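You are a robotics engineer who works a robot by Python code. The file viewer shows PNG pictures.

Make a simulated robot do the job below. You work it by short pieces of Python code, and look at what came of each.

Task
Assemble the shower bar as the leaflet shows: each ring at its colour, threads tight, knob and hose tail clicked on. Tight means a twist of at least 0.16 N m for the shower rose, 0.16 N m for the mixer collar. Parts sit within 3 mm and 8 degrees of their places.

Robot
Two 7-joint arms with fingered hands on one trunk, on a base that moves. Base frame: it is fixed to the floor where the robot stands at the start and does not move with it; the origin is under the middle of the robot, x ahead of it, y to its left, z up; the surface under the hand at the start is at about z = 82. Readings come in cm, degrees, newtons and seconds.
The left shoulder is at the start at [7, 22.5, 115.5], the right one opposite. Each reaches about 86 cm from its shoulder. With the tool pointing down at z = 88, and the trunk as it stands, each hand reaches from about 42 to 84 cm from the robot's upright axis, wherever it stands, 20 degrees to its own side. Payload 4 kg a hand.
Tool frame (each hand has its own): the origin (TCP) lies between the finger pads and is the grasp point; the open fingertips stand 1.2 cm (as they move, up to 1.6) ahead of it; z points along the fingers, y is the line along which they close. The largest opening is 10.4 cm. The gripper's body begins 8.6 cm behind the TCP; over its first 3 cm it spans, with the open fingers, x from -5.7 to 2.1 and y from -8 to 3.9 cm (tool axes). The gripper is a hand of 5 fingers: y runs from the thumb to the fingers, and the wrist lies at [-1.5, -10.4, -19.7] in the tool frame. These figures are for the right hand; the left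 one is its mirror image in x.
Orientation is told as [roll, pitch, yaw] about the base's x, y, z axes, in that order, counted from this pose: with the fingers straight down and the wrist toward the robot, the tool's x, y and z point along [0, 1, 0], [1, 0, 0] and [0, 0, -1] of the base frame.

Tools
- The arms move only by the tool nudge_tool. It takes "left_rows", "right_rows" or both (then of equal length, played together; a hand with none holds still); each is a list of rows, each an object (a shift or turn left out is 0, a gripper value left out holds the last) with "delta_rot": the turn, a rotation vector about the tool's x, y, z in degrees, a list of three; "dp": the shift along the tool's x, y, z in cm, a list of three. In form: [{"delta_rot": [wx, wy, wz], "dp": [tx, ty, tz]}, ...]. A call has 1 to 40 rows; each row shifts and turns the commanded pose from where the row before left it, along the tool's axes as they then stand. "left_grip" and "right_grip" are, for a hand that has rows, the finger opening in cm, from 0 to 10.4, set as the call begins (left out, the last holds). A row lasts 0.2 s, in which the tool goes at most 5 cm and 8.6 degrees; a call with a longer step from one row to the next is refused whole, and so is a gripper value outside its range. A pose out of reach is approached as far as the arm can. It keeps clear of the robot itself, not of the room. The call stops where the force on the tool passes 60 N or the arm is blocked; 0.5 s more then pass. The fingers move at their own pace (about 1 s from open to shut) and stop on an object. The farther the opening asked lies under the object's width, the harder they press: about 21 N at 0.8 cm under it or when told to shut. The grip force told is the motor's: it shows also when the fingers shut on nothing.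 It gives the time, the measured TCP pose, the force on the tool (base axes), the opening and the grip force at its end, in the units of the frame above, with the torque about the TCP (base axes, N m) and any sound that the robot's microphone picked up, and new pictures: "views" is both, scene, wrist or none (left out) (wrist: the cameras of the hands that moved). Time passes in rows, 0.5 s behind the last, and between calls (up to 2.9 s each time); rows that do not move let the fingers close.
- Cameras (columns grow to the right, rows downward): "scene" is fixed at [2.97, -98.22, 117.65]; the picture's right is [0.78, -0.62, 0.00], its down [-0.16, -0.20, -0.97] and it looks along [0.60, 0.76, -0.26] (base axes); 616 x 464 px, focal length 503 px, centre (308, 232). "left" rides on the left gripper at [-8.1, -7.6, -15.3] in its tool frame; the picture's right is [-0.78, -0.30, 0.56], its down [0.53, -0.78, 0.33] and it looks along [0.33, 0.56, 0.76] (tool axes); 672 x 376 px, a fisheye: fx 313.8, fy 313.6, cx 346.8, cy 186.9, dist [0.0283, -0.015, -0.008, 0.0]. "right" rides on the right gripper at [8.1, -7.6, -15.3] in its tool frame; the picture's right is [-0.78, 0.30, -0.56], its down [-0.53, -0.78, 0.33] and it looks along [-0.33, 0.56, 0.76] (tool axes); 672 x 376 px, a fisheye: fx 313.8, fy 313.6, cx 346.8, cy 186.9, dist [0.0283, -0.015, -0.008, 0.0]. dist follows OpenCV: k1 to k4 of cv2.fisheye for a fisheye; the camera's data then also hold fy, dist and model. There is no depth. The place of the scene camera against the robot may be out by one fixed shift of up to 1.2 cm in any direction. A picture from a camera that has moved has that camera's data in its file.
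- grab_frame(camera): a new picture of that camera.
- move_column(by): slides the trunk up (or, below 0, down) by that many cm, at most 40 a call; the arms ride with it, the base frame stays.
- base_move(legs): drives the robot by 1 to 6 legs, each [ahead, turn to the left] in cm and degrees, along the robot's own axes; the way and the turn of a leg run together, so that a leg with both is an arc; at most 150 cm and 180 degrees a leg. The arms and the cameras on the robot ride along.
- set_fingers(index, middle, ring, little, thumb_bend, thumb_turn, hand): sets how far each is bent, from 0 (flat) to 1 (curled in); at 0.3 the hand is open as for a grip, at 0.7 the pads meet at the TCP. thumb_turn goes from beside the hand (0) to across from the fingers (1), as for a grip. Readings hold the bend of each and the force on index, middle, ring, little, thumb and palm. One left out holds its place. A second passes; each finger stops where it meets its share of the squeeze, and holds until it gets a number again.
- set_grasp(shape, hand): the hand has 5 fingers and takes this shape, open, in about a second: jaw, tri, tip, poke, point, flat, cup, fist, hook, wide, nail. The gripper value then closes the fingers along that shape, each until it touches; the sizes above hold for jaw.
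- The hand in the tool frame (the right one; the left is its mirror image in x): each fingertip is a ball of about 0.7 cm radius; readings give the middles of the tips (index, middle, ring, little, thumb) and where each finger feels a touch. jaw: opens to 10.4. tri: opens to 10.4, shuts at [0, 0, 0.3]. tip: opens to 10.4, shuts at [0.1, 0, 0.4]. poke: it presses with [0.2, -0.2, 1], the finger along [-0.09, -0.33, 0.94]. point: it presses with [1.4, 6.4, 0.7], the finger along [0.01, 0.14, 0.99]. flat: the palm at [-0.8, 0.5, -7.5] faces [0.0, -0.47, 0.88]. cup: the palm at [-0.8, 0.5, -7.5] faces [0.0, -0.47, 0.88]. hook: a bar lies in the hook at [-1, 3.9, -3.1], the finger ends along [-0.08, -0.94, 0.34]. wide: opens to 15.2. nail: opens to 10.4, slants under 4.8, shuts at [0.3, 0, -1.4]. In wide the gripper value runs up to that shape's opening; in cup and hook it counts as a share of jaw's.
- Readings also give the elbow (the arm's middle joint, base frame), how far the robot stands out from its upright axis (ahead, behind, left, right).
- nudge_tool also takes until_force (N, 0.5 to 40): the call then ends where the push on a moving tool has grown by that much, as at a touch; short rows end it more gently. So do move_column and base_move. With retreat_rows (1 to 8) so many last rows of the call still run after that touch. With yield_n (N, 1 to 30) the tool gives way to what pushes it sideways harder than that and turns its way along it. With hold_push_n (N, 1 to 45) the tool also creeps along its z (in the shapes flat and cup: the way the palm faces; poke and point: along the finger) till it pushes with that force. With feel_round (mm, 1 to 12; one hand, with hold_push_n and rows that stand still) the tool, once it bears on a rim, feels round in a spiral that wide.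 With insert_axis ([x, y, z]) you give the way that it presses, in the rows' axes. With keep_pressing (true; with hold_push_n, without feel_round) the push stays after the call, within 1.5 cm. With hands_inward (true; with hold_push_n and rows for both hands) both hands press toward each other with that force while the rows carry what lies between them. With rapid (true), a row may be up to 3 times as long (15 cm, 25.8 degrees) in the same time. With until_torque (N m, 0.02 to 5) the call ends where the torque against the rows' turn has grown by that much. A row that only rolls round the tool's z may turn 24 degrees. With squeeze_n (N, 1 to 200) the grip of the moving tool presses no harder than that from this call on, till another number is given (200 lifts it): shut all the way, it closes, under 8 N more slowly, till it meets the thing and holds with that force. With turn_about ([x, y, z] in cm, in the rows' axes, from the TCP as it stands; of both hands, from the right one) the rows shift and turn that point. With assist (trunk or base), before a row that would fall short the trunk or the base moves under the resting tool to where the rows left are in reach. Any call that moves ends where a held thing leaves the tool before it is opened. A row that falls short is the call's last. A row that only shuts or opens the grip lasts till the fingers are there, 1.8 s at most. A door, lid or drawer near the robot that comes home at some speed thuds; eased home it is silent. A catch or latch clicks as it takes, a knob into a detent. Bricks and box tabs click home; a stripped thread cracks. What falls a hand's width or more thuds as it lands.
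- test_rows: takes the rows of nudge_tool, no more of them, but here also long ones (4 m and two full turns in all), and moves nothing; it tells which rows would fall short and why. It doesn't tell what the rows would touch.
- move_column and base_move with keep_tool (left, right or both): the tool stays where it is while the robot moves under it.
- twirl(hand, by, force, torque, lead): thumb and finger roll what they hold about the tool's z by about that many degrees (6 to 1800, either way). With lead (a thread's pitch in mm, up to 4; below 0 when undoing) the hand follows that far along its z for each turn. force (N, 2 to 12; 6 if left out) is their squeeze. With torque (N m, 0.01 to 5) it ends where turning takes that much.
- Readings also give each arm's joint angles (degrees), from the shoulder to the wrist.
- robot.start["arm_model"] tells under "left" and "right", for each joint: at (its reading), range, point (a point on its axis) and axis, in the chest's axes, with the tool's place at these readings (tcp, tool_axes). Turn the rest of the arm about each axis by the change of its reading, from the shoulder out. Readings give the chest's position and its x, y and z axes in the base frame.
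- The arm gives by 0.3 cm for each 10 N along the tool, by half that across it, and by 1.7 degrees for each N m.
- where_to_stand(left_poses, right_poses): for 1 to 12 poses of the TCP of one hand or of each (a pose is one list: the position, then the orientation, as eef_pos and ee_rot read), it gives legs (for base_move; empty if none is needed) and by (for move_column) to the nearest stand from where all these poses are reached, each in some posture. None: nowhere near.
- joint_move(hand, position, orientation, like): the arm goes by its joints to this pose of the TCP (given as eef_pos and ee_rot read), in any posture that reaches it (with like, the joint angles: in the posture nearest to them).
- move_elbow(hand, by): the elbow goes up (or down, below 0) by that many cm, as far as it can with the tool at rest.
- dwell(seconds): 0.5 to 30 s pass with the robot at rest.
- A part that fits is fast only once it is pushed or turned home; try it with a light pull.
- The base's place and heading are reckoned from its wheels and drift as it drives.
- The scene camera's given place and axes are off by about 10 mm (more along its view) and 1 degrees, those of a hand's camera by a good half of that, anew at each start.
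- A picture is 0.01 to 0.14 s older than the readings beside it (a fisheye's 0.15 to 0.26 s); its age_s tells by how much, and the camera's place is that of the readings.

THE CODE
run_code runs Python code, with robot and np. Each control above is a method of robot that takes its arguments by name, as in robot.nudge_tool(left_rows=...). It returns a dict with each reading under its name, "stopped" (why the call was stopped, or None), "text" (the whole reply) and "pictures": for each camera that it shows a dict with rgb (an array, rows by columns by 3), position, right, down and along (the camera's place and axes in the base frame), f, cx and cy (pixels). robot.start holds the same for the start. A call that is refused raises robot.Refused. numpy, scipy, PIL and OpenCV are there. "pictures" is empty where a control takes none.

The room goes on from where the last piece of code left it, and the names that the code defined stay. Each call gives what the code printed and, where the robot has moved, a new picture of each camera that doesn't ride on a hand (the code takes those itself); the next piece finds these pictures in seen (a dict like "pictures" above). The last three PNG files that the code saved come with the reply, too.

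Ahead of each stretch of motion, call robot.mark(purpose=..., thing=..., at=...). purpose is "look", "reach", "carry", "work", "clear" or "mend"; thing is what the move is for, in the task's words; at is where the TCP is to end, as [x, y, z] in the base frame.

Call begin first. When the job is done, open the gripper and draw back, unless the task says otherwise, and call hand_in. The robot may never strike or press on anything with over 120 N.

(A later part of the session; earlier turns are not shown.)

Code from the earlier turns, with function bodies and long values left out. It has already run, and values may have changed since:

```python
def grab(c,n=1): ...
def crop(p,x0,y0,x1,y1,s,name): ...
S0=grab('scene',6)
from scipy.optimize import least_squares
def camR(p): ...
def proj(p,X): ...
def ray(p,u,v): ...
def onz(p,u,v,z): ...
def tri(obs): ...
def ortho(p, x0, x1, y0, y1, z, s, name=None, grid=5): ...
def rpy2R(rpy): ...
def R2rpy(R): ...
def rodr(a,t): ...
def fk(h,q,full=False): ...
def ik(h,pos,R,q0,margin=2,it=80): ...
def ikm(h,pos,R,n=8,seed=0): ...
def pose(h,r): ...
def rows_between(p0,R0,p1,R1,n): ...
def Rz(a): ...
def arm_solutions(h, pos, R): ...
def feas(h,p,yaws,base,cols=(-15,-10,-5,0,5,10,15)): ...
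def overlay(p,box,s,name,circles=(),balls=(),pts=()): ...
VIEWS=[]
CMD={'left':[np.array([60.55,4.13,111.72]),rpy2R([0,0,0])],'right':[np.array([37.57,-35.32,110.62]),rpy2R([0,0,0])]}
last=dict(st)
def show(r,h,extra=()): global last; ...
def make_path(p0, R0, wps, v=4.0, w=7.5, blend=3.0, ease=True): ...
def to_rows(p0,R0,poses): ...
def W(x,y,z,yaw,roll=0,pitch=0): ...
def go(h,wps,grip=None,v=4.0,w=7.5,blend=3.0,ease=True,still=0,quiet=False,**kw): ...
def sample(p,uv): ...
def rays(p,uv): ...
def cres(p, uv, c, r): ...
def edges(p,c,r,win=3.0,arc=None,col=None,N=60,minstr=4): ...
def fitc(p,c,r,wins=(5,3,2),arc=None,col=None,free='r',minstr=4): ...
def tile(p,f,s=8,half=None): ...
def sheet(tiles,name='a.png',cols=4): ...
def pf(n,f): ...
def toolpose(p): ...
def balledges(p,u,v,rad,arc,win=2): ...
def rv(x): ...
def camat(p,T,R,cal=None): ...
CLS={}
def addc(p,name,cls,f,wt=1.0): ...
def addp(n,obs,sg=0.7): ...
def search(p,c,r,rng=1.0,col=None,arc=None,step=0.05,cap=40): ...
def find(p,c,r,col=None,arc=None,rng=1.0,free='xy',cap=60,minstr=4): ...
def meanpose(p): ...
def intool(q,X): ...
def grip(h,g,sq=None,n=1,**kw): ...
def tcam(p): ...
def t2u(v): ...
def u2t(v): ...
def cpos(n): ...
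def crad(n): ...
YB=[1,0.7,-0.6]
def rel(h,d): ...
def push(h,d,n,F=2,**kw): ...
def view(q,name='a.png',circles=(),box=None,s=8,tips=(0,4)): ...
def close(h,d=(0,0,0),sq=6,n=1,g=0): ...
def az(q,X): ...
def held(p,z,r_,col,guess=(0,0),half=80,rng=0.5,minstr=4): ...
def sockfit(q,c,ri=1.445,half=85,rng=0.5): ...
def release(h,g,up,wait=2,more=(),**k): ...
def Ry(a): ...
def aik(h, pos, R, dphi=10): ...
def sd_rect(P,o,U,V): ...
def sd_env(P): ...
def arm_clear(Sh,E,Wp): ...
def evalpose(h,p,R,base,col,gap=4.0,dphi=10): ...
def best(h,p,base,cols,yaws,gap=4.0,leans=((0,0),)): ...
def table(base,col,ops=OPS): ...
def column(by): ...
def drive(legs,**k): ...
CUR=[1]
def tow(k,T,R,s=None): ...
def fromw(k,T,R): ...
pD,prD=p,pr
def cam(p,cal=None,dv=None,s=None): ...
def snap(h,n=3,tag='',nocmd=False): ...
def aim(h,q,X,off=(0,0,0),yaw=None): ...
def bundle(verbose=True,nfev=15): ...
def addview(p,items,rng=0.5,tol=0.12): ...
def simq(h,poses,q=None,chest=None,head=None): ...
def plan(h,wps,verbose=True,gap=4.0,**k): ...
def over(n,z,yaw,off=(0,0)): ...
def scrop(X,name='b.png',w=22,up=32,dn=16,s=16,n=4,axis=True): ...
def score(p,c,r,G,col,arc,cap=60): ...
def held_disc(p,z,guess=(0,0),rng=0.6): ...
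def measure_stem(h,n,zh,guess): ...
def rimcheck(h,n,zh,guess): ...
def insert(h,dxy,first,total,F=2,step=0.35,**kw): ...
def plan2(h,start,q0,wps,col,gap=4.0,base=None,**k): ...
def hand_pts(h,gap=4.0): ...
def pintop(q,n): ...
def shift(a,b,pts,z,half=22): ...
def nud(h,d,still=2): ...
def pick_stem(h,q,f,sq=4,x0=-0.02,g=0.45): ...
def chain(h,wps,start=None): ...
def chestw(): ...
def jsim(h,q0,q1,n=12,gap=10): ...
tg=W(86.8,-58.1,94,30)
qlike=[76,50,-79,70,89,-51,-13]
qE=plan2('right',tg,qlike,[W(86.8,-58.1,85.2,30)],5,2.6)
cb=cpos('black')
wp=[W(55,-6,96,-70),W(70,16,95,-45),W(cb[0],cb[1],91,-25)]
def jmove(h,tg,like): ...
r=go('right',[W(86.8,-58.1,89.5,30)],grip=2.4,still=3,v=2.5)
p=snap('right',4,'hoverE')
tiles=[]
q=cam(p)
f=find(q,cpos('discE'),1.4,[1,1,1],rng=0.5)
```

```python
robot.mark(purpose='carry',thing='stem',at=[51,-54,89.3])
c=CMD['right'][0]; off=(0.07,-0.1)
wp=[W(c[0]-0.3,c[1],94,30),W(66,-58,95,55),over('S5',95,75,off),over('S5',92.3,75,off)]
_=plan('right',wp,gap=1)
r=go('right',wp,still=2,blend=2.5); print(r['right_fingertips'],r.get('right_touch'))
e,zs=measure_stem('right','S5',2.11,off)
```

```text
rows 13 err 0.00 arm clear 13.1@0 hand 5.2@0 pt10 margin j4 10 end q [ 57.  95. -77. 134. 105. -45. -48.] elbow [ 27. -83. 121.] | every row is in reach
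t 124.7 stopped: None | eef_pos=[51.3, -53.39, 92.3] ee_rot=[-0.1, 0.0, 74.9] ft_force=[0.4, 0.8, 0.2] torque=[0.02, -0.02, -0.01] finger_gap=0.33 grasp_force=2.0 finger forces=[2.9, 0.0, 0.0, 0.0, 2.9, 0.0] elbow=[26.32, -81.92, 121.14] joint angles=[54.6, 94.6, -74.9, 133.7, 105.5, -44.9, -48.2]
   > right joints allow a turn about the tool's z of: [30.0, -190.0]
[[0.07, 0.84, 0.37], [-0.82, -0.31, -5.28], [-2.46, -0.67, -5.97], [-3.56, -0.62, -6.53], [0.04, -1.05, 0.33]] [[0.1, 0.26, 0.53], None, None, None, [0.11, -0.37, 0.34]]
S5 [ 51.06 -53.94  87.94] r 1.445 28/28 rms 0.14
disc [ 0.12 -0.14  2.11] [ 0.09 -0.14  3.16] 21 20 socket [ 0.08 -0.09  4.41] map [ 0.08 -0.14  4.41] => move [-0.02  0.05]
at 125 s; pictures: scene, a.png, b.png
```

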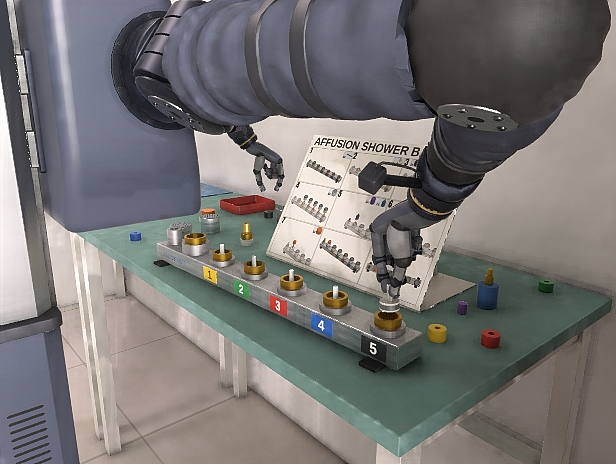

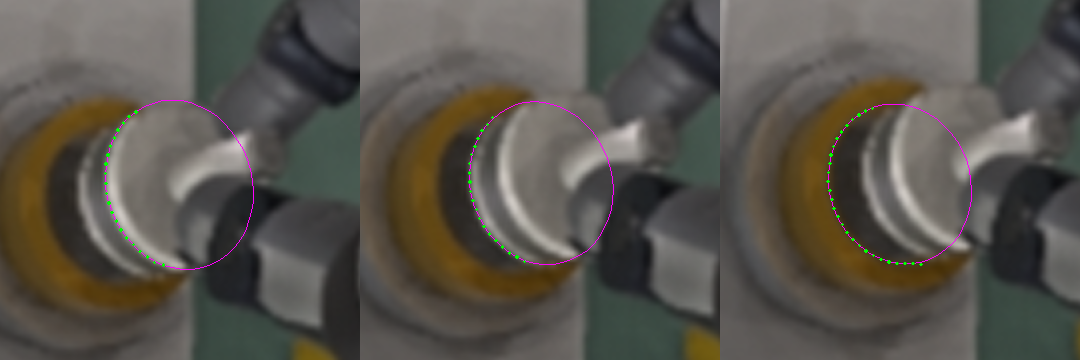

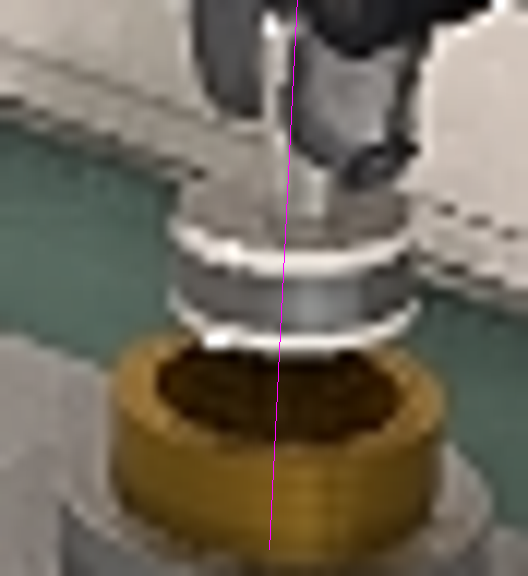

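```python
r=insert('right',(0.04,0.06),0.7,zs-1.4,F=1.8,step=0.3)
p=snap('right',2,'inS5',True); view(cam(p),'a.png',s=6); scrop(cpos('S5'),s=12)
```

```text
t 127.5 stopped: stopped in row 10 (right hand): the force on the tool changed by as much as was asked; the commanded pose now lies on the row's line, as far along as the tool got | eef_pos=[51.35, -53.44, 89.35] ee_rot=[-0.1, 0.0, 74.9] ft_force=[-0.1, -0.6, 0.5] torque=[0.01, 0.01, 0.03] finger_gap=0.26 grasp_force=0.2 finger forces=[0.8, 0.0, 0.0, 0.1, 1.1, 0.0] elbow=[27.42, -82.23, 120.51] joint angles=[51.4, 92.4, -77.5, 131.7, 102.1, -41.0, -49.4] touch=[[0.12, 0.35, 0.4], None, None, None, [-0.11, -0.69, 0.55]]
   > right joints allow a turn about the tool's z of: [20.0, -190.0]
went down 2.95 of 3.01
at 128 s; pictures: scene, a.png, b.png
```

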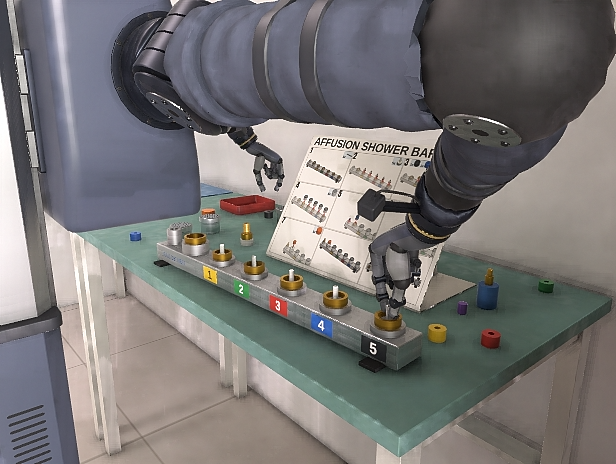

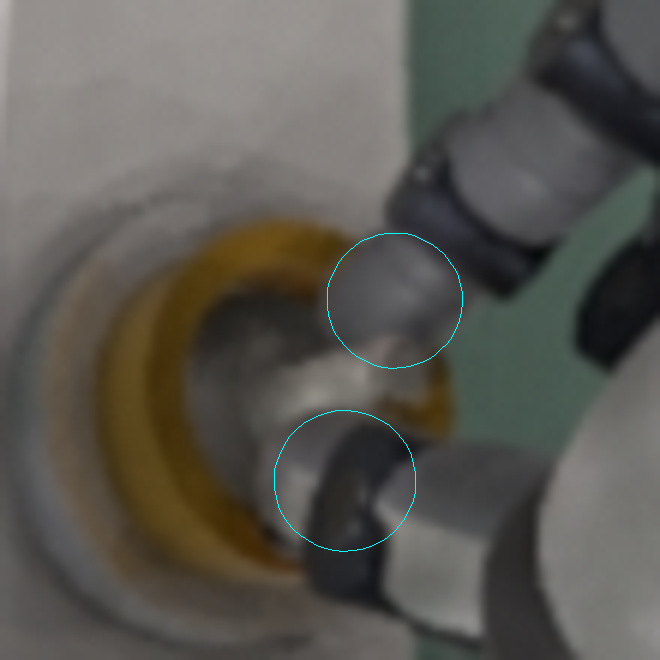

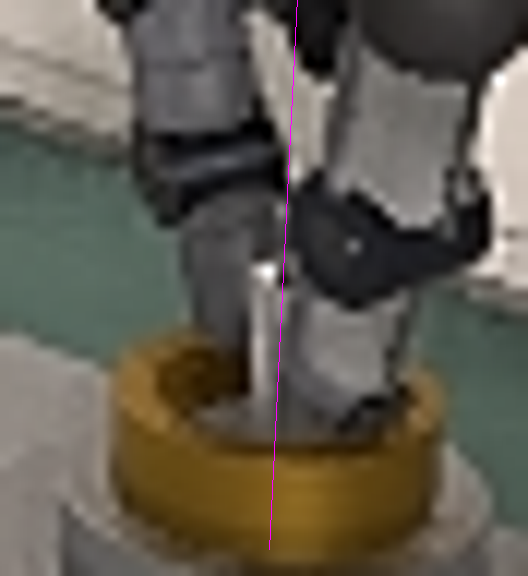

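```python
robot.mark(purpose='clear',thing='stem',at=(CMD['right'][0]+[0,0,5]).tolist())
r=release('right',2.4,5.0,wait=3)
p=snap('right',3,'aboveS5'); q=cam(p); sheet([pintop(q,'S5')],'b.png')
tiles=[]; addview(p,[('S5',YB),('S4',YB),('S3',YB)])
overlay(q,(0,0,672,376),2,'a.png',circles=[(cpos(n),crad(n)) for n in ['yellow','red','S4','S3']])
S=grab('scene',4); crop(S,200,230,420,345,6,'c.png')
cy=cpos('yellow')
qy=plan2('right',CMD['right'],last['right_joint angles'],[W(cy[0],cy[1],90,60),W(cy[0],cy[1],83.45,60)],5)
for n in ('S1','S2','S3'):
  for yaw in (70,90,110):
    w2=[W(cy[0],cy[1],83.45,60),W(cy[0],cy[1],94,60),W(53,-42,94.5,(60+yaw)/2),over(n,94.5,yaw),over(n,89,yaw)]
    print(n,yaw,end=' '); plan2('right',w2[0],qy,w2[1:],5); chain('right',w2)
```

```text
t 129.9 stopped: None | eef_pos=[51.42, -53.46, 94.12] ee_rot=[-0.2, 0.0, 74.9] ft_force=[-0.3, -0.3, 0.3] torque=[-0.01, -0.01, 0.0] finger_gap=2.43 grasp_force=0.1 finger forces=[0.1, 0.1, 0.0, 0.0, 0.0, 0.1] elbow=[25.81, -81.97, 121.63] joint angles=[55.5, 95.5, -71.8, 134.3, 107.8, -47.6, -47.5]
   > right joints allow a turn about the tool's z of: [20.0, -180.0]
S5 [ 50.97 -53.85  87.94] pin top [ 50.95 -53.82  89.47]
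+ aboveS5 S5 [ 50.97 -53.85  87.94] r 1.924 52/56 rms 0.35
+ aboveS5 S4 [ 49.85 -43.83  87.94] r 1.930 55/57 rms 0.22
+ aboveS5 S3 [ 48.7  -33.81  87.94] r 1.940 53/56 rms 0.24
rows 6 err 0.00 arm clear 9.1@5 hand 5.0@5 pt11 margin j4 12 end q [ 49.  78. -77. 114.  93. -35. -36.] elbow [ 33. -81. 115.]
S1 70 rows 16 err 0.13 arm clear 7.6@15 hand 5.8@0 pt11 margin j4 0 end q [ 56.  11. -89. 125.  35. -76.  41.] elbow [ 54. -53. 102.]
right hand would fall short: row 4 (row 4: joint 4 at its end (1 is at the shoulder); short by 22.7 cm and 4.0 degrees; another posture of the arm reaches the last pose; with assist the robot looks for a place from which the rows are in reach)
S1 90 rows 16 err 0.00 arm clear 8.9@15 hand 5.8@0 pt11 margin j4 4 end q [ 59.  13. -87. 121.  51. -66.  16.] elbow [ 54. -55. 104.]
every row is in reach
S1 110 rows 16 err 0.00 arm clear 10.3@15 hand 5.8@0 pt11 margin j4 8 end q [ 62.  12. -87. 114.  70. -62. -11.] elbow [ 55. -54. 105.]
every row is in reach
S2 70 rows 14 err 0.36 arm clear 9.5@13 hand 5.8@0 pt11 margin j4 0 end q [ 56.  31. -88. 137.  38. -69.  35.] elbow [ 51. -65. 104.]
right hand would fall short: row 4 (row 4: joint 4 at its end (1 is at the shoulder); short by 15.0 cm and 4.0 degrees; another posture of the arm reaches the last pose; with assist the robot looks for a place from which the rows are in reach)
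S2 90 rows 14 err 0.00 arm clear 10.1@13 hand 5.8@0 pt11 margin j4 4 end q [ 57.  33. -84. 132.  57. -62.   7.] elbow [ 51. -65. 105.]
every row is in reach
S2 110 rows 14 err 0.00 arm clear 11.1@13 hand 5.8@0 pt11 margin j4 8 end q [ 60.  31. -84. 125.  75. -62. -20.] elbow [ 52. -64. 106.]
every row is in reach
S3 70 rows 12 err 1.10 arm clear 11.1@0 hand 5.7@0 pt11 margin j4 0 end q [ 61.  55. -92. 143.  46. -54.  24.] elbow [ 45. -75. 111.]
right hand would fall short: row 4, 5 (row 4: joint 4 at its end (1 is at the shoulder); short by 6.7 cm and 3.0 degrees; another posture of the arm reaches the last pose; with assist the robot looks for a place from which the rows are in reach)
S3 90 rows 12 err 0.00 arm clear 11.1@0 hand 5.7@0 pt11 margin j4 3 end q [ 54.  54. -80. 137.  69. -55. -11.] elbow [ 44. -75. 109.]
every row is in reach
S3 110 rows 13 err 0.00 arm clear 11.1@0 hand 5.7@0 pt11 margin j4 9 end q [ 57.  50. -79. 131.  86. -61. -37.] elbow [ 46. -73. 109.]
every row is in reach
at 130 s; pictures: scene, b.png, a.png, c.png
```

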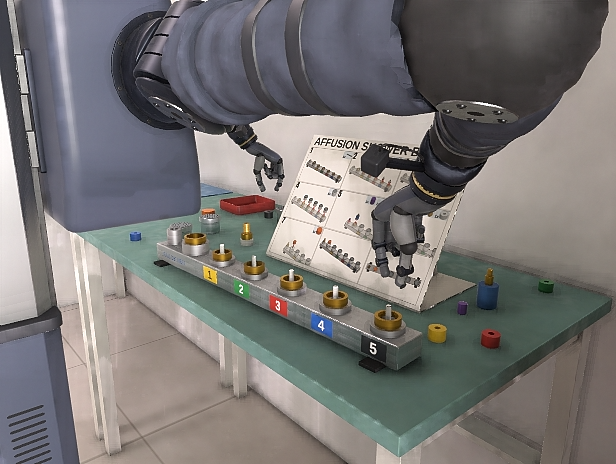

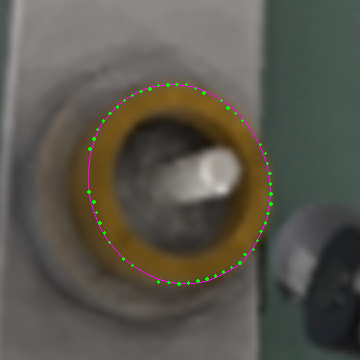

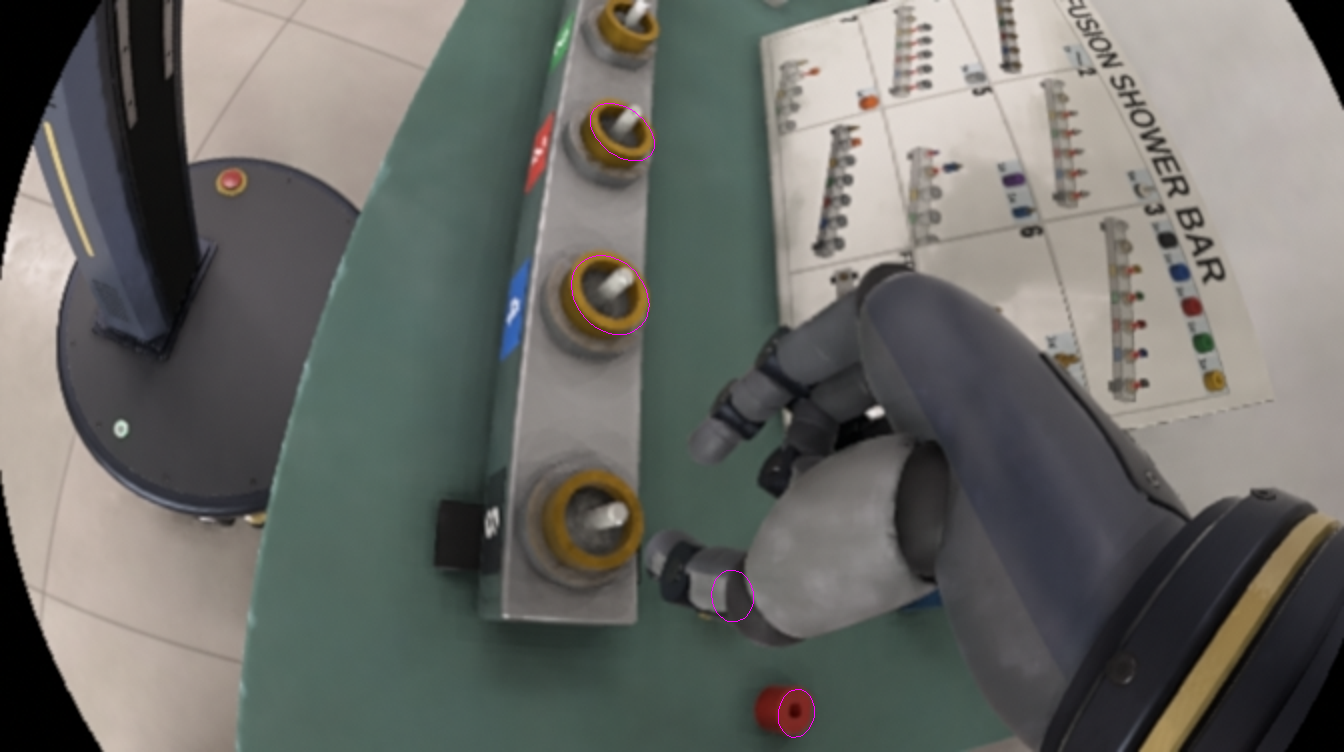

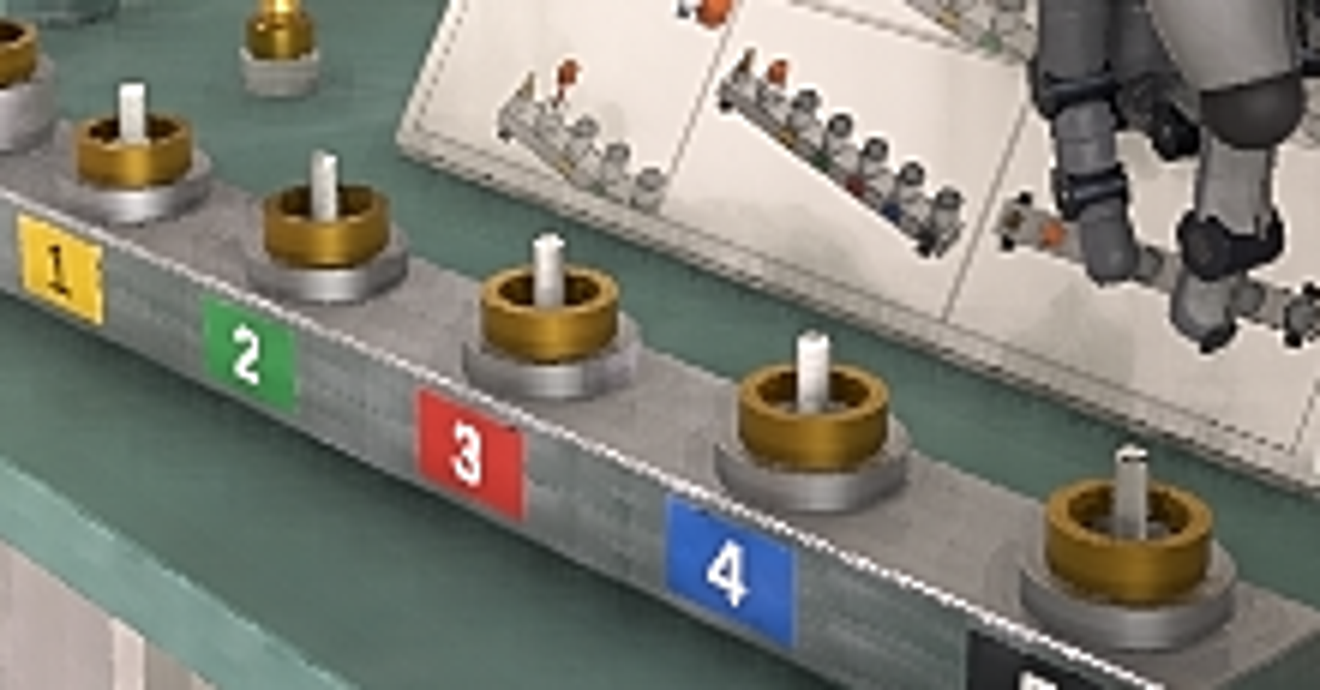

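```python
robot.mark(purpose='reach',thing='yellow ring',at=[cy[0],cy[1],83.5])
r=robot.set_grasp(shape='tri',hand='right'); show(r,'right',['fingertips'])
r=go('right',[W(cy[0],cy[1],93,80),W(cy[0],cy[1],88,80)],grip=4.2,still=3,v=2.5,blend=2); print(r['right_fingertips'])
RC={'yellow':[1,0.8,-0.3],'red':[1,-0.4,-0.3],'green':[0,1,-0.3],'blueT':[-0.3,0.1,1],'black':[-0.5,-1,-0.8]}
def ringfit(q,c,n,rng=0.8,rh=0.44):
    fh=find(q,c,rh,[-1,-1,-1],rng=rng,free='r',minstr=1.5); a=az(q,fh['c'])+180
    fo=fitc(q,fh['c'],1.34,wins=(2,1.5),arc=(a-100,a+100),col=None,free='xy',minstr=2)
    return fh,fo
p=snap('right',4,'hoverY'); q=cam(p)
fh,fo=ringfit(q,cy,'yellow'); pf('hole',fh); pf('outer',fo); print(intool(q,fh['c']))
sheet([tile(q,fh,half=20),tile(q,fo,half=40)],'b.png'); overlay(q,(0,0,672,376),2,'a.png',circles=[(cpos(n),crad(n)) for n in ['red','S4','S5']],balls=[(q['T']+q['R']@np.array(q['tips'][i]),0.7) for i in (0,1,4)])
```

```text
t 130.8 stopped: None | eef_pos=[51.4, -53.44, 94.1] ee_rot=[-0.1, 0.0, 74.9] ft_force=[-0.4, -0.1, 1.0] torque=[0.02, -0.01, 0.01] finger_gap=9.99 grasp_force=0.1 finger forces=[0.0, 0.1, 0.1, 0.1, 0.1, 0.0] elbow=[25.81, -81.97, 121.63] joint angles=[55.5, 95.5, -71.8, 134.3, 107.8, -47.6, -47.5] fingertips=[[0.64, 5.56, 0.44], [-0.95, 5.41, 0.52], [-2.5, -0.61, -5.54], [-3.56, -0.79, -6.21], [-0.04, -5.77, 0.19]]
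t 133.3 stopped: None | eef_pos=[61.0, -54.76, 87.92] ee_rot=[-0.1, 0.0, 79.9] ft_force=[0.0, 0.9, -0.3] torque=[0.01, 0.0, -0.01] finger_gap=4.27 grasp_force=0.2 finger forces=[0.0, 0.1, 0.0, 0.0, 0.1, 0.1] elbow=[34.88, -80.67, 115.21] joint angles=[52.4, 76.7, -70.5, 110.5, 108.2, -53.6, -59.6]
   > right joints allow a turn about the tool's z of: [180.0, -150.0]
[[0.85, 2.71, 0.36], [-0.84, 2.81, 0.43], [-2.5, -0.61, -5.54], [-3.69, -0.83, -6.23], [-0.01, -2.9, 0.27]]
hole [ 60.81 -55.13  83.65] r 0.456 60/60 rms 0.11
outer [ 60.82 -55.12  83.65] r 1.340 33/33 rms 0.16
[0.09 0.09 4.28]
at 133 s; pictures: scene, b.png, a.png
```

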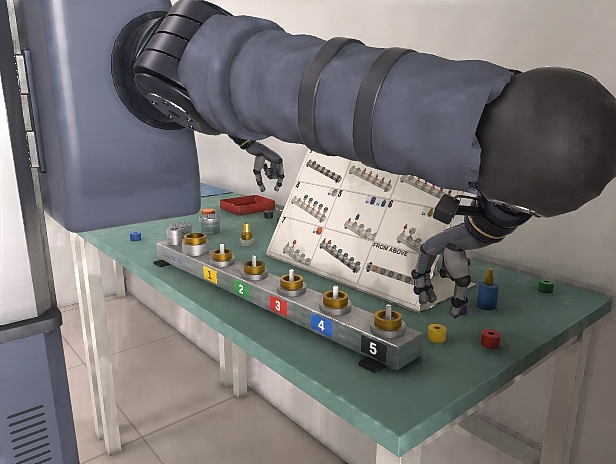

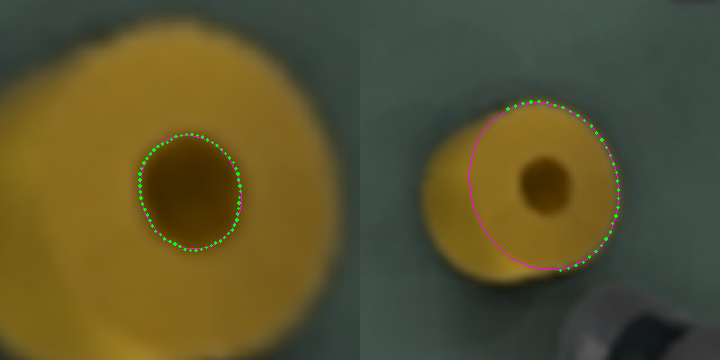

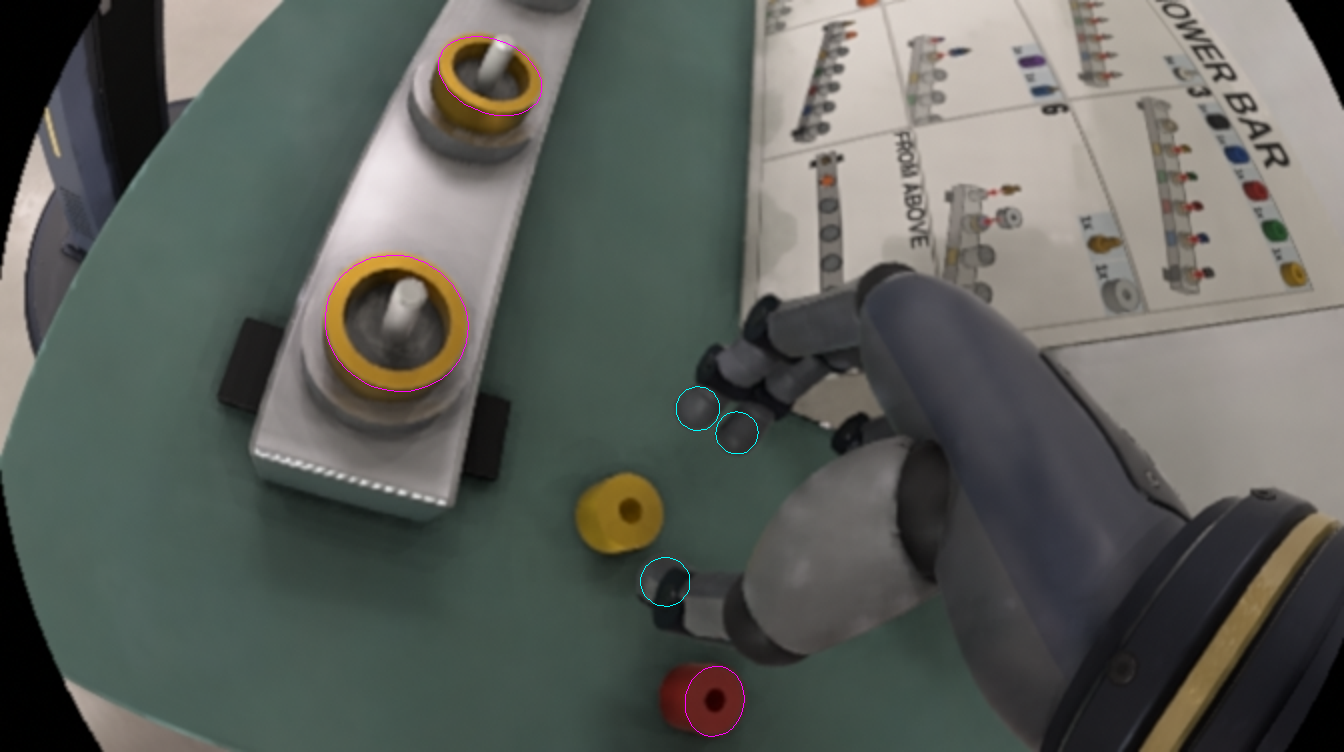

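```python
def zfit(q,c,r_,z0,col,half=60):
    a=az(q,c); z=z0
    for w in (3,1.5):
        uv=edges(q,[c[0],c[1],z],r_,w,(a-half,a+half),col,minstr=1.5); z=least_squares(lambda x:cres(q,uv,[c[0],c[1],x[0]],r_),[z],loss='cauchy',f_scale=.4).x[0]
    return z
print('ring bottom z',zfit(q,fo['c'],1.34,81.95,[1,0.6,-0.5]))
tiles=[]; addc(p,'yellow','ring',fo); addview(p,[('S5',YB),('S4',YB)]); fr,fr2=ringfit(q,cpos('red'),'red'); addc(p,'red','ring',fr2)
def pick_ring(h,q,c,n,sq=6,zt=-0.15):
    tp,R=aim(h,q,[c[0],c[1],CLS['ring'][0]+zt],(0,0.03,0))
    go(h,[(tp+[0,0,2],R),(tp,R)],v=2,blend=1,still=2)
    p=snap(h,3,'pre'); q=cam(p); fh,fo=ringfit(q,c,n,0.5); t=intool(q,fh['c']); print('ring',t,intool(q,fo['c']),fh['n'],fh['r'])
    if fh['n']<30 or np.abs(t[:2]).max()>0.4 or abs(fh['r']-0.45)>0.07:
        view(q,circles=[(fh['c'],0.455),(fo['c'],1.34)],tips=(0,1,4)); raise RuntimeError('not centred')
    r=robot.nudge_tool(**{h+'_rows':[{'dp':[0,0,0]}],h+'_grip':1.9},squeeze_n=sq); show(r,h,['fingertips','touch'])
    p=snap(h,3,'grip'); u=tcam(p); fh=find(u,t2u([0,0,t[2]]),0.455,[-1,-1,-1],rng=0.5,minstr=1.5); th=u2t(fh['c']); print('held',th,fh['n'])
    q=cam(p); view(q,circles=[(q['T']+q['R']@th,0.455),(q['T']+q['R']@th,1.34),(q['T']+q['R']@(th+[0,0,1.7]),1.34)],s=7,tips=(0,1,4)); return th
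HELD=pick_ring('right',q,fh['c'],'yellow')
```

```text
ring bottom z 81.86048017326874
+ hoverY S5 [ 51.02 -53.93  87.94] r 1.921 60/60 rms 0.21
+ hoverY S4 [ 49.86 -43.91  87.94] r 1.918 53/55 rms 0.21
t 134.6 stopped: None | eef_pos=[60.83, -54.6, 83.47] ee_rot=[0.0, 0.0, 79.9] ft_force=[0.2, -0.2, -0.3] torque=[0.02, 0.03, 0.01] finger_gap=4.27 grasp_force=0.0 finger forces=[0.0, 0.0, 0.0, 0.1, 0.1, 0.0] elbow=[35.25, -80.25, 113.54] joint angles=[48.0, 74.1, -72.3, 107.3, 106.6, -49.1, -63.0]
   > right joints allow a turn about the tool's z of: [30.0, -150.0]
ring [-0.2  -0.03 -0.12] [-0.21 -0.   -0.12] 60 0.45052796904803144
t 136.3 stopped: None | eef_pos=[60.85, -54.6, 83.48] ee_rot=[-0.1, 0.0, 79.8] ft_force=[-0.7, -1.0, 0.1] torque=[0.0, -0.02, 0.01] finger_gap=2.08 grasp_force=5.4 finger forces=[2.6, 2.8, 0.0, 0.1, 4.9, 0.1] elbow=[35.25, -80.25, 113.54] joint angles=[48.0, 74.2, -72.3, 107.3, 106.6, -49.1, -62.9] fingertips=[[0.76, 1.59, 0.33], [-0.9, 1.62, 0.42], [-2.5, -0.71, -5.95], [-3.62, -0.78, -6.62], [-0.02, -1.84, 0.28]] touch=[[0.56, 1.08, 0.42], [-0.75, 1.11, 0.32], None, None, [0.05, -1.29, 0.29]]
   > right joints allow a turn about the tool's z of: [30.0, -150.0]
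held [-0.17  0.07 -0.12] 60
at 136 s; pictures: scene, a.png
```

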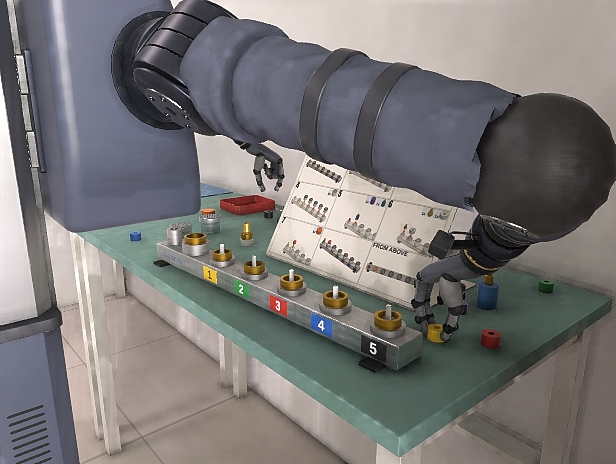

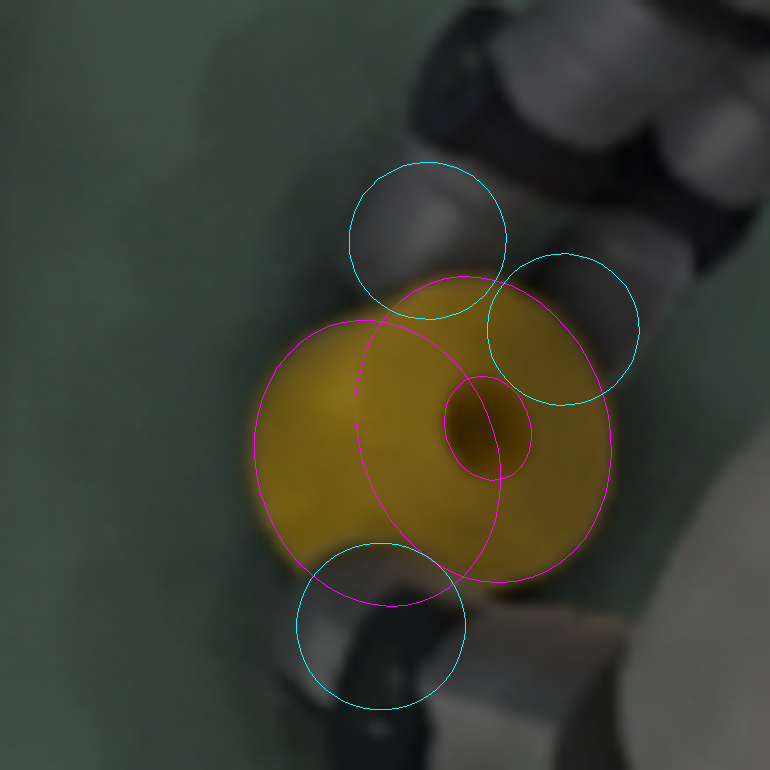

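```python
def measure_ring(h,n,th,pin=True,col=None):
    p=snap(h,4,'over'+n); q=cam(p); u=tcam(p)
    fh=find(u,t2u(th),0.455,[-1,-1,-1],rng=0.4,minstr=1.5); t=u2t(fh['c']); a=az(u,fh['c'])
    fb=fitc(u,t2u([t[0],t[1],t[2]+1.78]),1.34,wins=(2,1.2),arc=(a-55,a+55),col=col,free='xy',minstr=1.5); tb=u2t(fb['c'])
    fi=sockfit(q,cpos(n),half=75); ts=intool(q,fi['c']); tl=[tile(u,fh,half=40),tile(u,fb,half=40),tile(q,fi,half=45)]
    print('hole',t,'bottom',tb,fb['n'],'socket',ts,fi['n'],'map',intool(q,cpos(n)))
    tp=None
    if pin:
        fp=find(q,[*fi['c'][:2],cpos(n)[2]+1.4],0.39,[1,1,1],rng=0.2); tp=intool(q,fp['c']); print('pin',tp,fp['n']); tl.append(tile(q,fp,half=20))
    print('=> move',ts[:2]-t[:2]); sheet(tl); scrop(cpos(n),s=12,up=40); return t,ts,tp
robot.mark(purpose='carry',thing='yellow ring',at=[46.5,-14.2,89.2])
c=CMD['right'][0]; off=HELD[:2]
wp=[W(c[0],c[1],94,80),W(53,-38,95,92),over('S1',95,100,off),over('S1',93.8,100,off)]
_=plan('right',wp)
r=go('right',wp,still=2,blend=2.5); print(r['right_fingertips'],r.get('right_touch'))
t,ts,tp=measure_ring('right','S1',HELD)
```

```text
rows 15 err 0.00 arm clear 11.4@0 hand 5.1@0 pt10 margin j4 10 end q [ 65.  12. -83. 121.  66. -67.   6.] elbow [ 56. -54. 107.] | every row is in reach
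t 140.0 stopped: None | eef_pos=[46.65, -13.92, 93.81] ee_rot=[-0.1, -0.3, 99.8] ft_force=[-0.2, 0.0, -0.9] torque=[0.0, 0.01, 0.01] finger_gap=2.16 grasp_force=5.0 finger forces=[2.2, 2.8, 0.1, 0.1, 4.7, 0.1] elbow=[56.64, -53.72, 107.04] joint angles=[65.8, 12.0, -83.4, 121.5, 65.7, -66.2, 6.9]
   > right joints allow a turn about the tool's z of: [70.0, -130.0]
[[0.87, 1.66, 0.4], [-0.9, 1.62, 0.42], [-2.52, -0.47, -6.58], [-3.71, -0.5, -6.99], [0.18, -1.83, 0.17]] [[0.62, 1.18, 0.31], [-0.63, 1.21, 0.36], None, None, [0.17, -1.39, 0.31]]
hole [-0.17  0.09 -0.12] bottom [-0.12  0.05  1.66] 15 socket [-0.19  0.28  5.86] 25 map [-0.14  0.08  5.86]
pin [0.06 0.03 4.46] 24
=> move [-0.02  0.19]
at 140 s; pictures: scene, a.png, b.png
```

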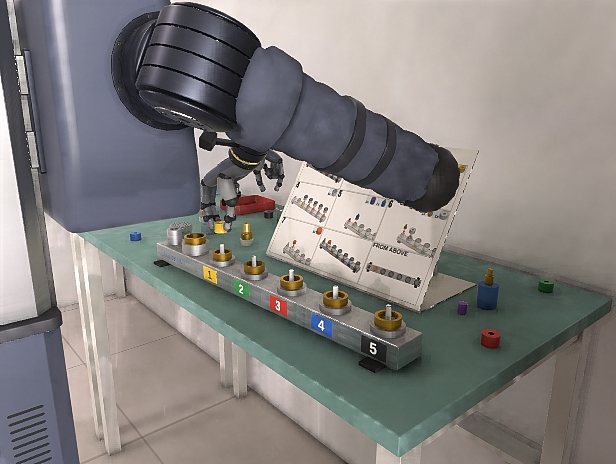

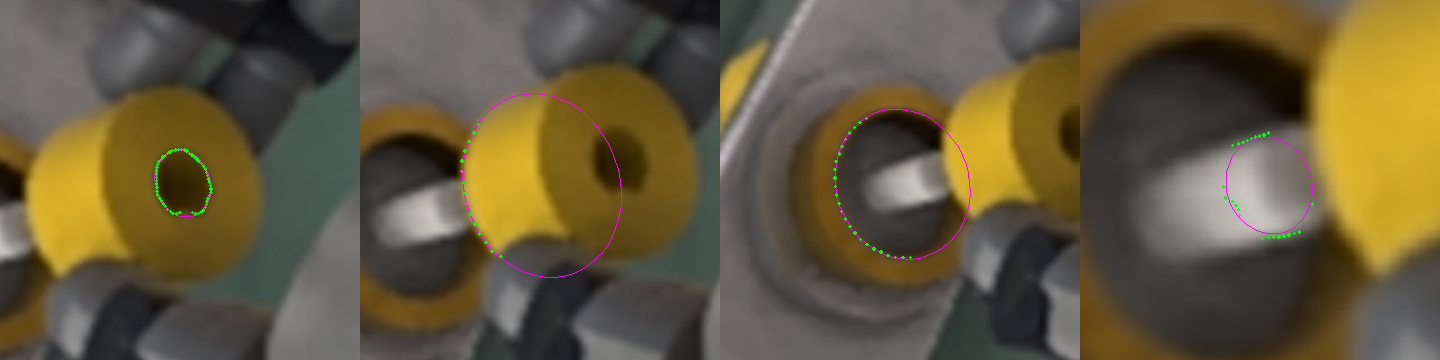

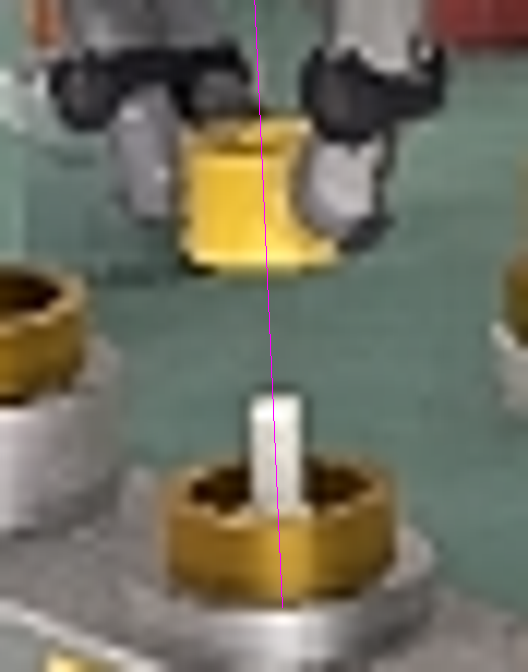

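```python
def sover(X,circles,name='b.png',w=16,up=36,dn=12,s=20,n=8):
    S=grab('scene',n); sc=cam(S); uv=proj(sc,X); x0,y0=int(uv[0])-w,int(uv[1])-up; box=(x0,y0,x0+2*w,y0+up+dn)
    a=overlay(sc,box,s,None,circles=circles); b=overlay(sc,box,s,None); sheet([a,b],name); return sc
q=cam(VIEWS[-1]); Wd=lambda t:q['T']+q['R']@np.array(t)
sc=sover(cpos('S1'),[(Wd(t),1.34),(Wd(t+[0,0,1.78]),1.34),(Wd(ts),1.92),(Wd(ts),1.445),(Wd(ts+[0,0,-1.4]),0.39)])
```

```text
at 140 s; pictures: b.png
```

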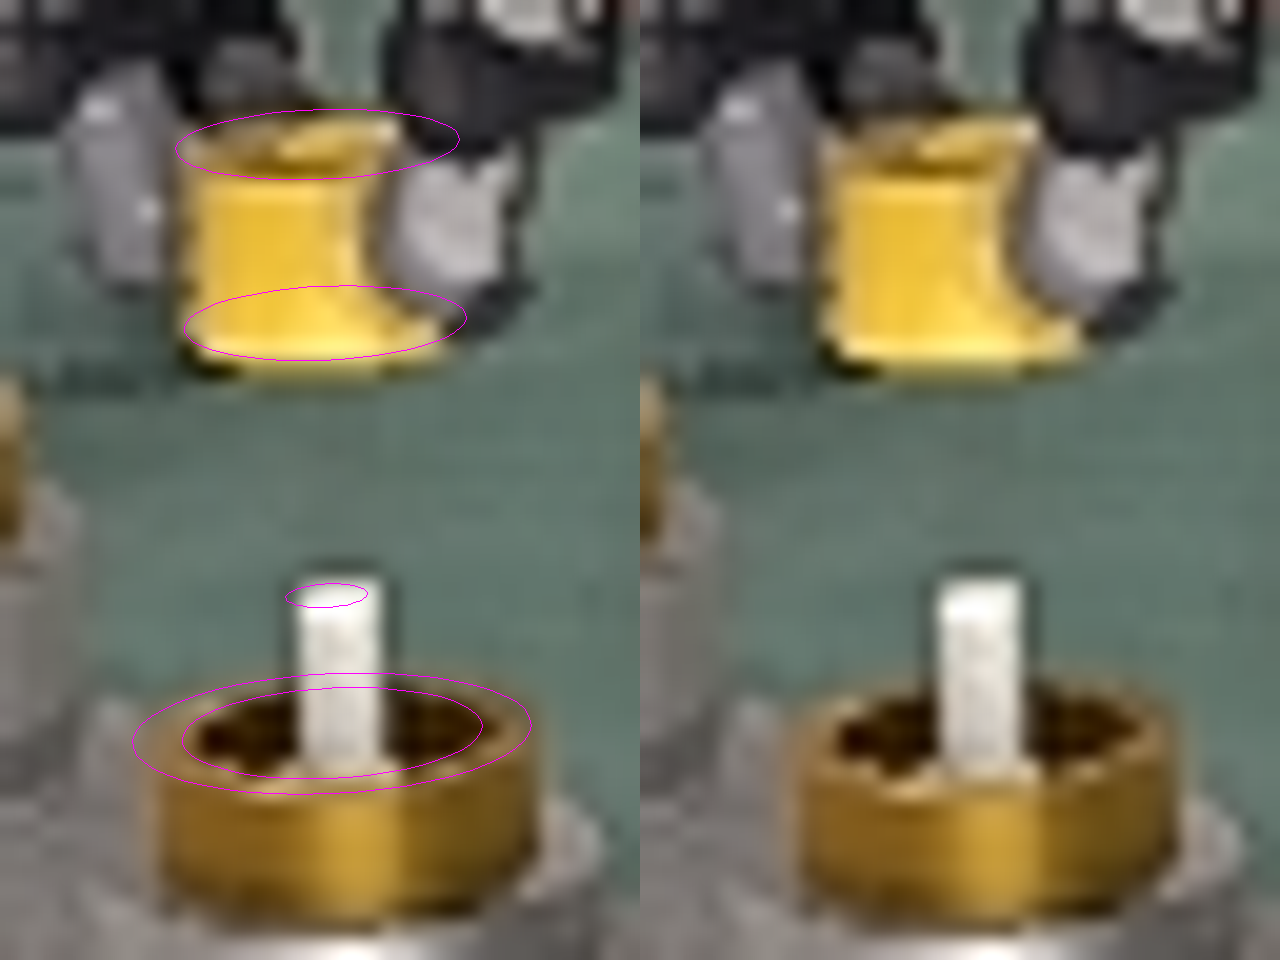

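```python
r=go('right',[rel('right',[-0.03,0.13,ts[2]-1.4-1.68-0.35])],v=1.3,still=2)
t,ts,tp=measure_ring('right','S1',t,pin=False)
q=cam(VIEWS[-1]); sc=sover(cpos('S1'),[(Wd(t),1.34),(Wd(t+[0,0,1.78]),1.34),(Wd(ts),1.92),(Wd(ts),1.445),(Wd(ts+[0,0,-1.4]),0.39)],up=24)
```

```text
t 141.3 stopped: None | eef_pos=[46.59, -13.58, 91.3] ee_rot=[-0.1, -0.3, 99.7] ft_force=[0.7, 0.0, 0.2] torque=[-0.03, 0.0, 0.01] finger_gap=2.16 grasp_force=6.0 finger forces=[2.1, 2.8, 0.0, 0.1, 4.6, 0.0] elbow=[55.84, -53.77, 105.62] joint angles=[63.3, 12.0, -85.8, 119.9, 62.7, -64.2, 5.6]
   > right joints allow a turn about the tool's z of: [70.0, -130.0]
hole [-0.17  0.09 -0.12] bottom [-0.11  0.05  1.66] 15 socket [-0.19 -0.05  3.41] 24 map [-0.12 -0.14  3.41]
=> move [-0.02 -0.14]
at 141 s; pictures: scene, a.png, b.png
```

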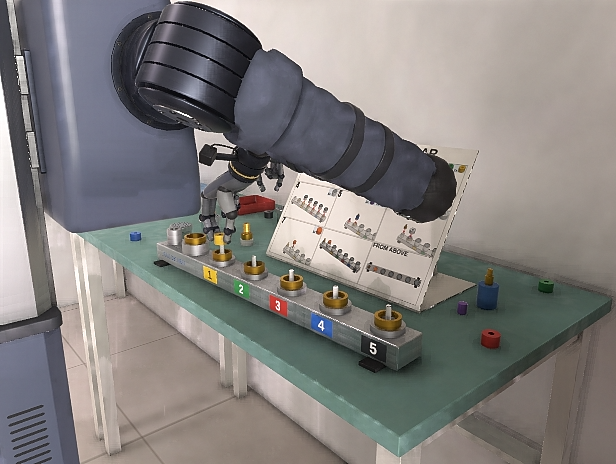

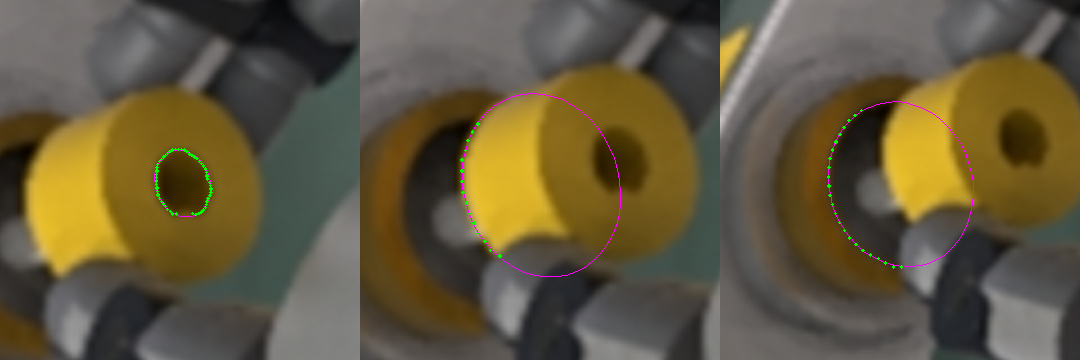

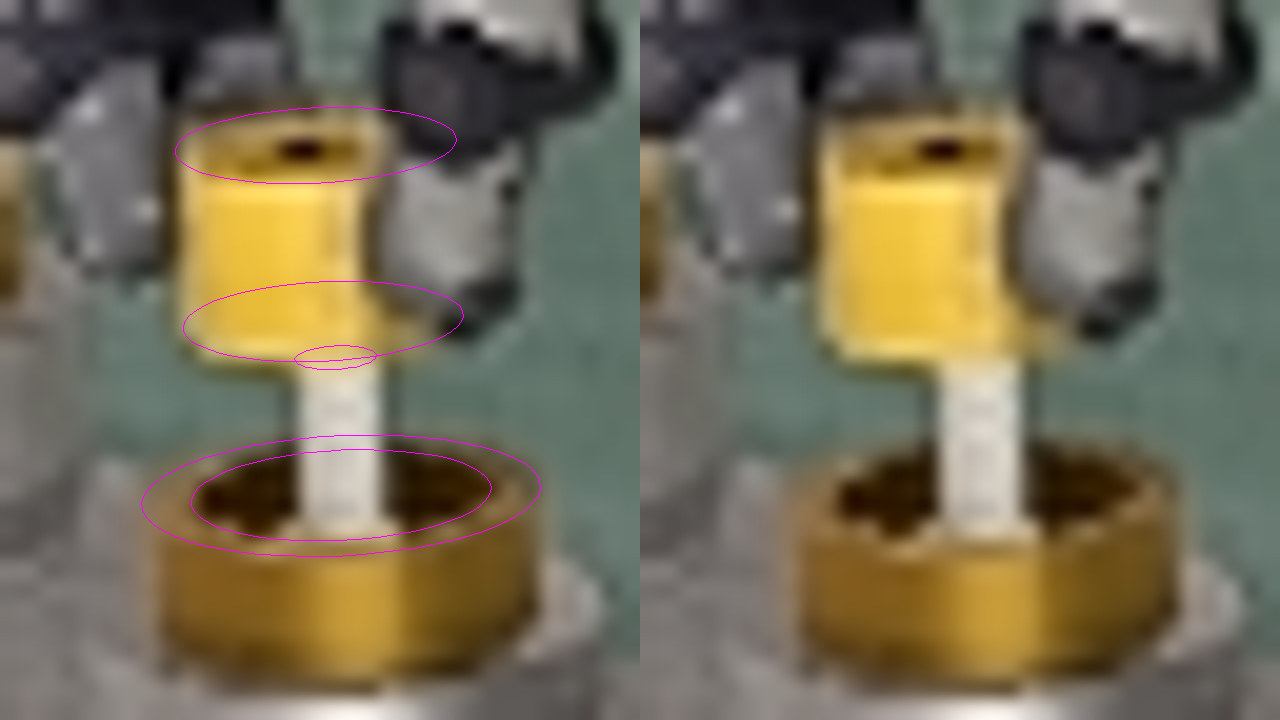

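```python
r=insert('right',(-0.06,-0.12),0.1,2.15,F=2,step=0.25)
p=snap('right',2,'inS1',True); view(cam(p),'a.png',s=6,tips=()); scrop(cpos('S1'),s=12)
```

```text
t 144.2 stopped: stopped in row 11 (right hand): the force on the tool changed by as much as was asked; the commanded pose now lies on the row's line, as far along as the tool got | eef_pos=[46.58, -13.88, 89.31] ee_rot=[-0.1, -0.3, 99.7] ft_force=[0.7, 0.6, 1.6] torque=[0.03, -0.03, -0.01] finger_gap=2.17 grasp_force=6.1 finger forces=[2.2, 3.9, 0.1, 0.0, 4.7, 0.0] elbow=[55.12, -54.03, 104.96] joint angles=[61.4, 12.8, -87.5, 118.9, 60.7, -62.5, 4.2] touch=[[0.64, 1.26, 0.34], [-0.79, 1.21, 0.6], None, None, [0.17, -1.23, 0.31]]
   > right joints allow a turn about the tool's z of: [70.0, -130.0]
went down 1.99 of 2.15
at 144 s; pictures: scene, a.png, b.png
```

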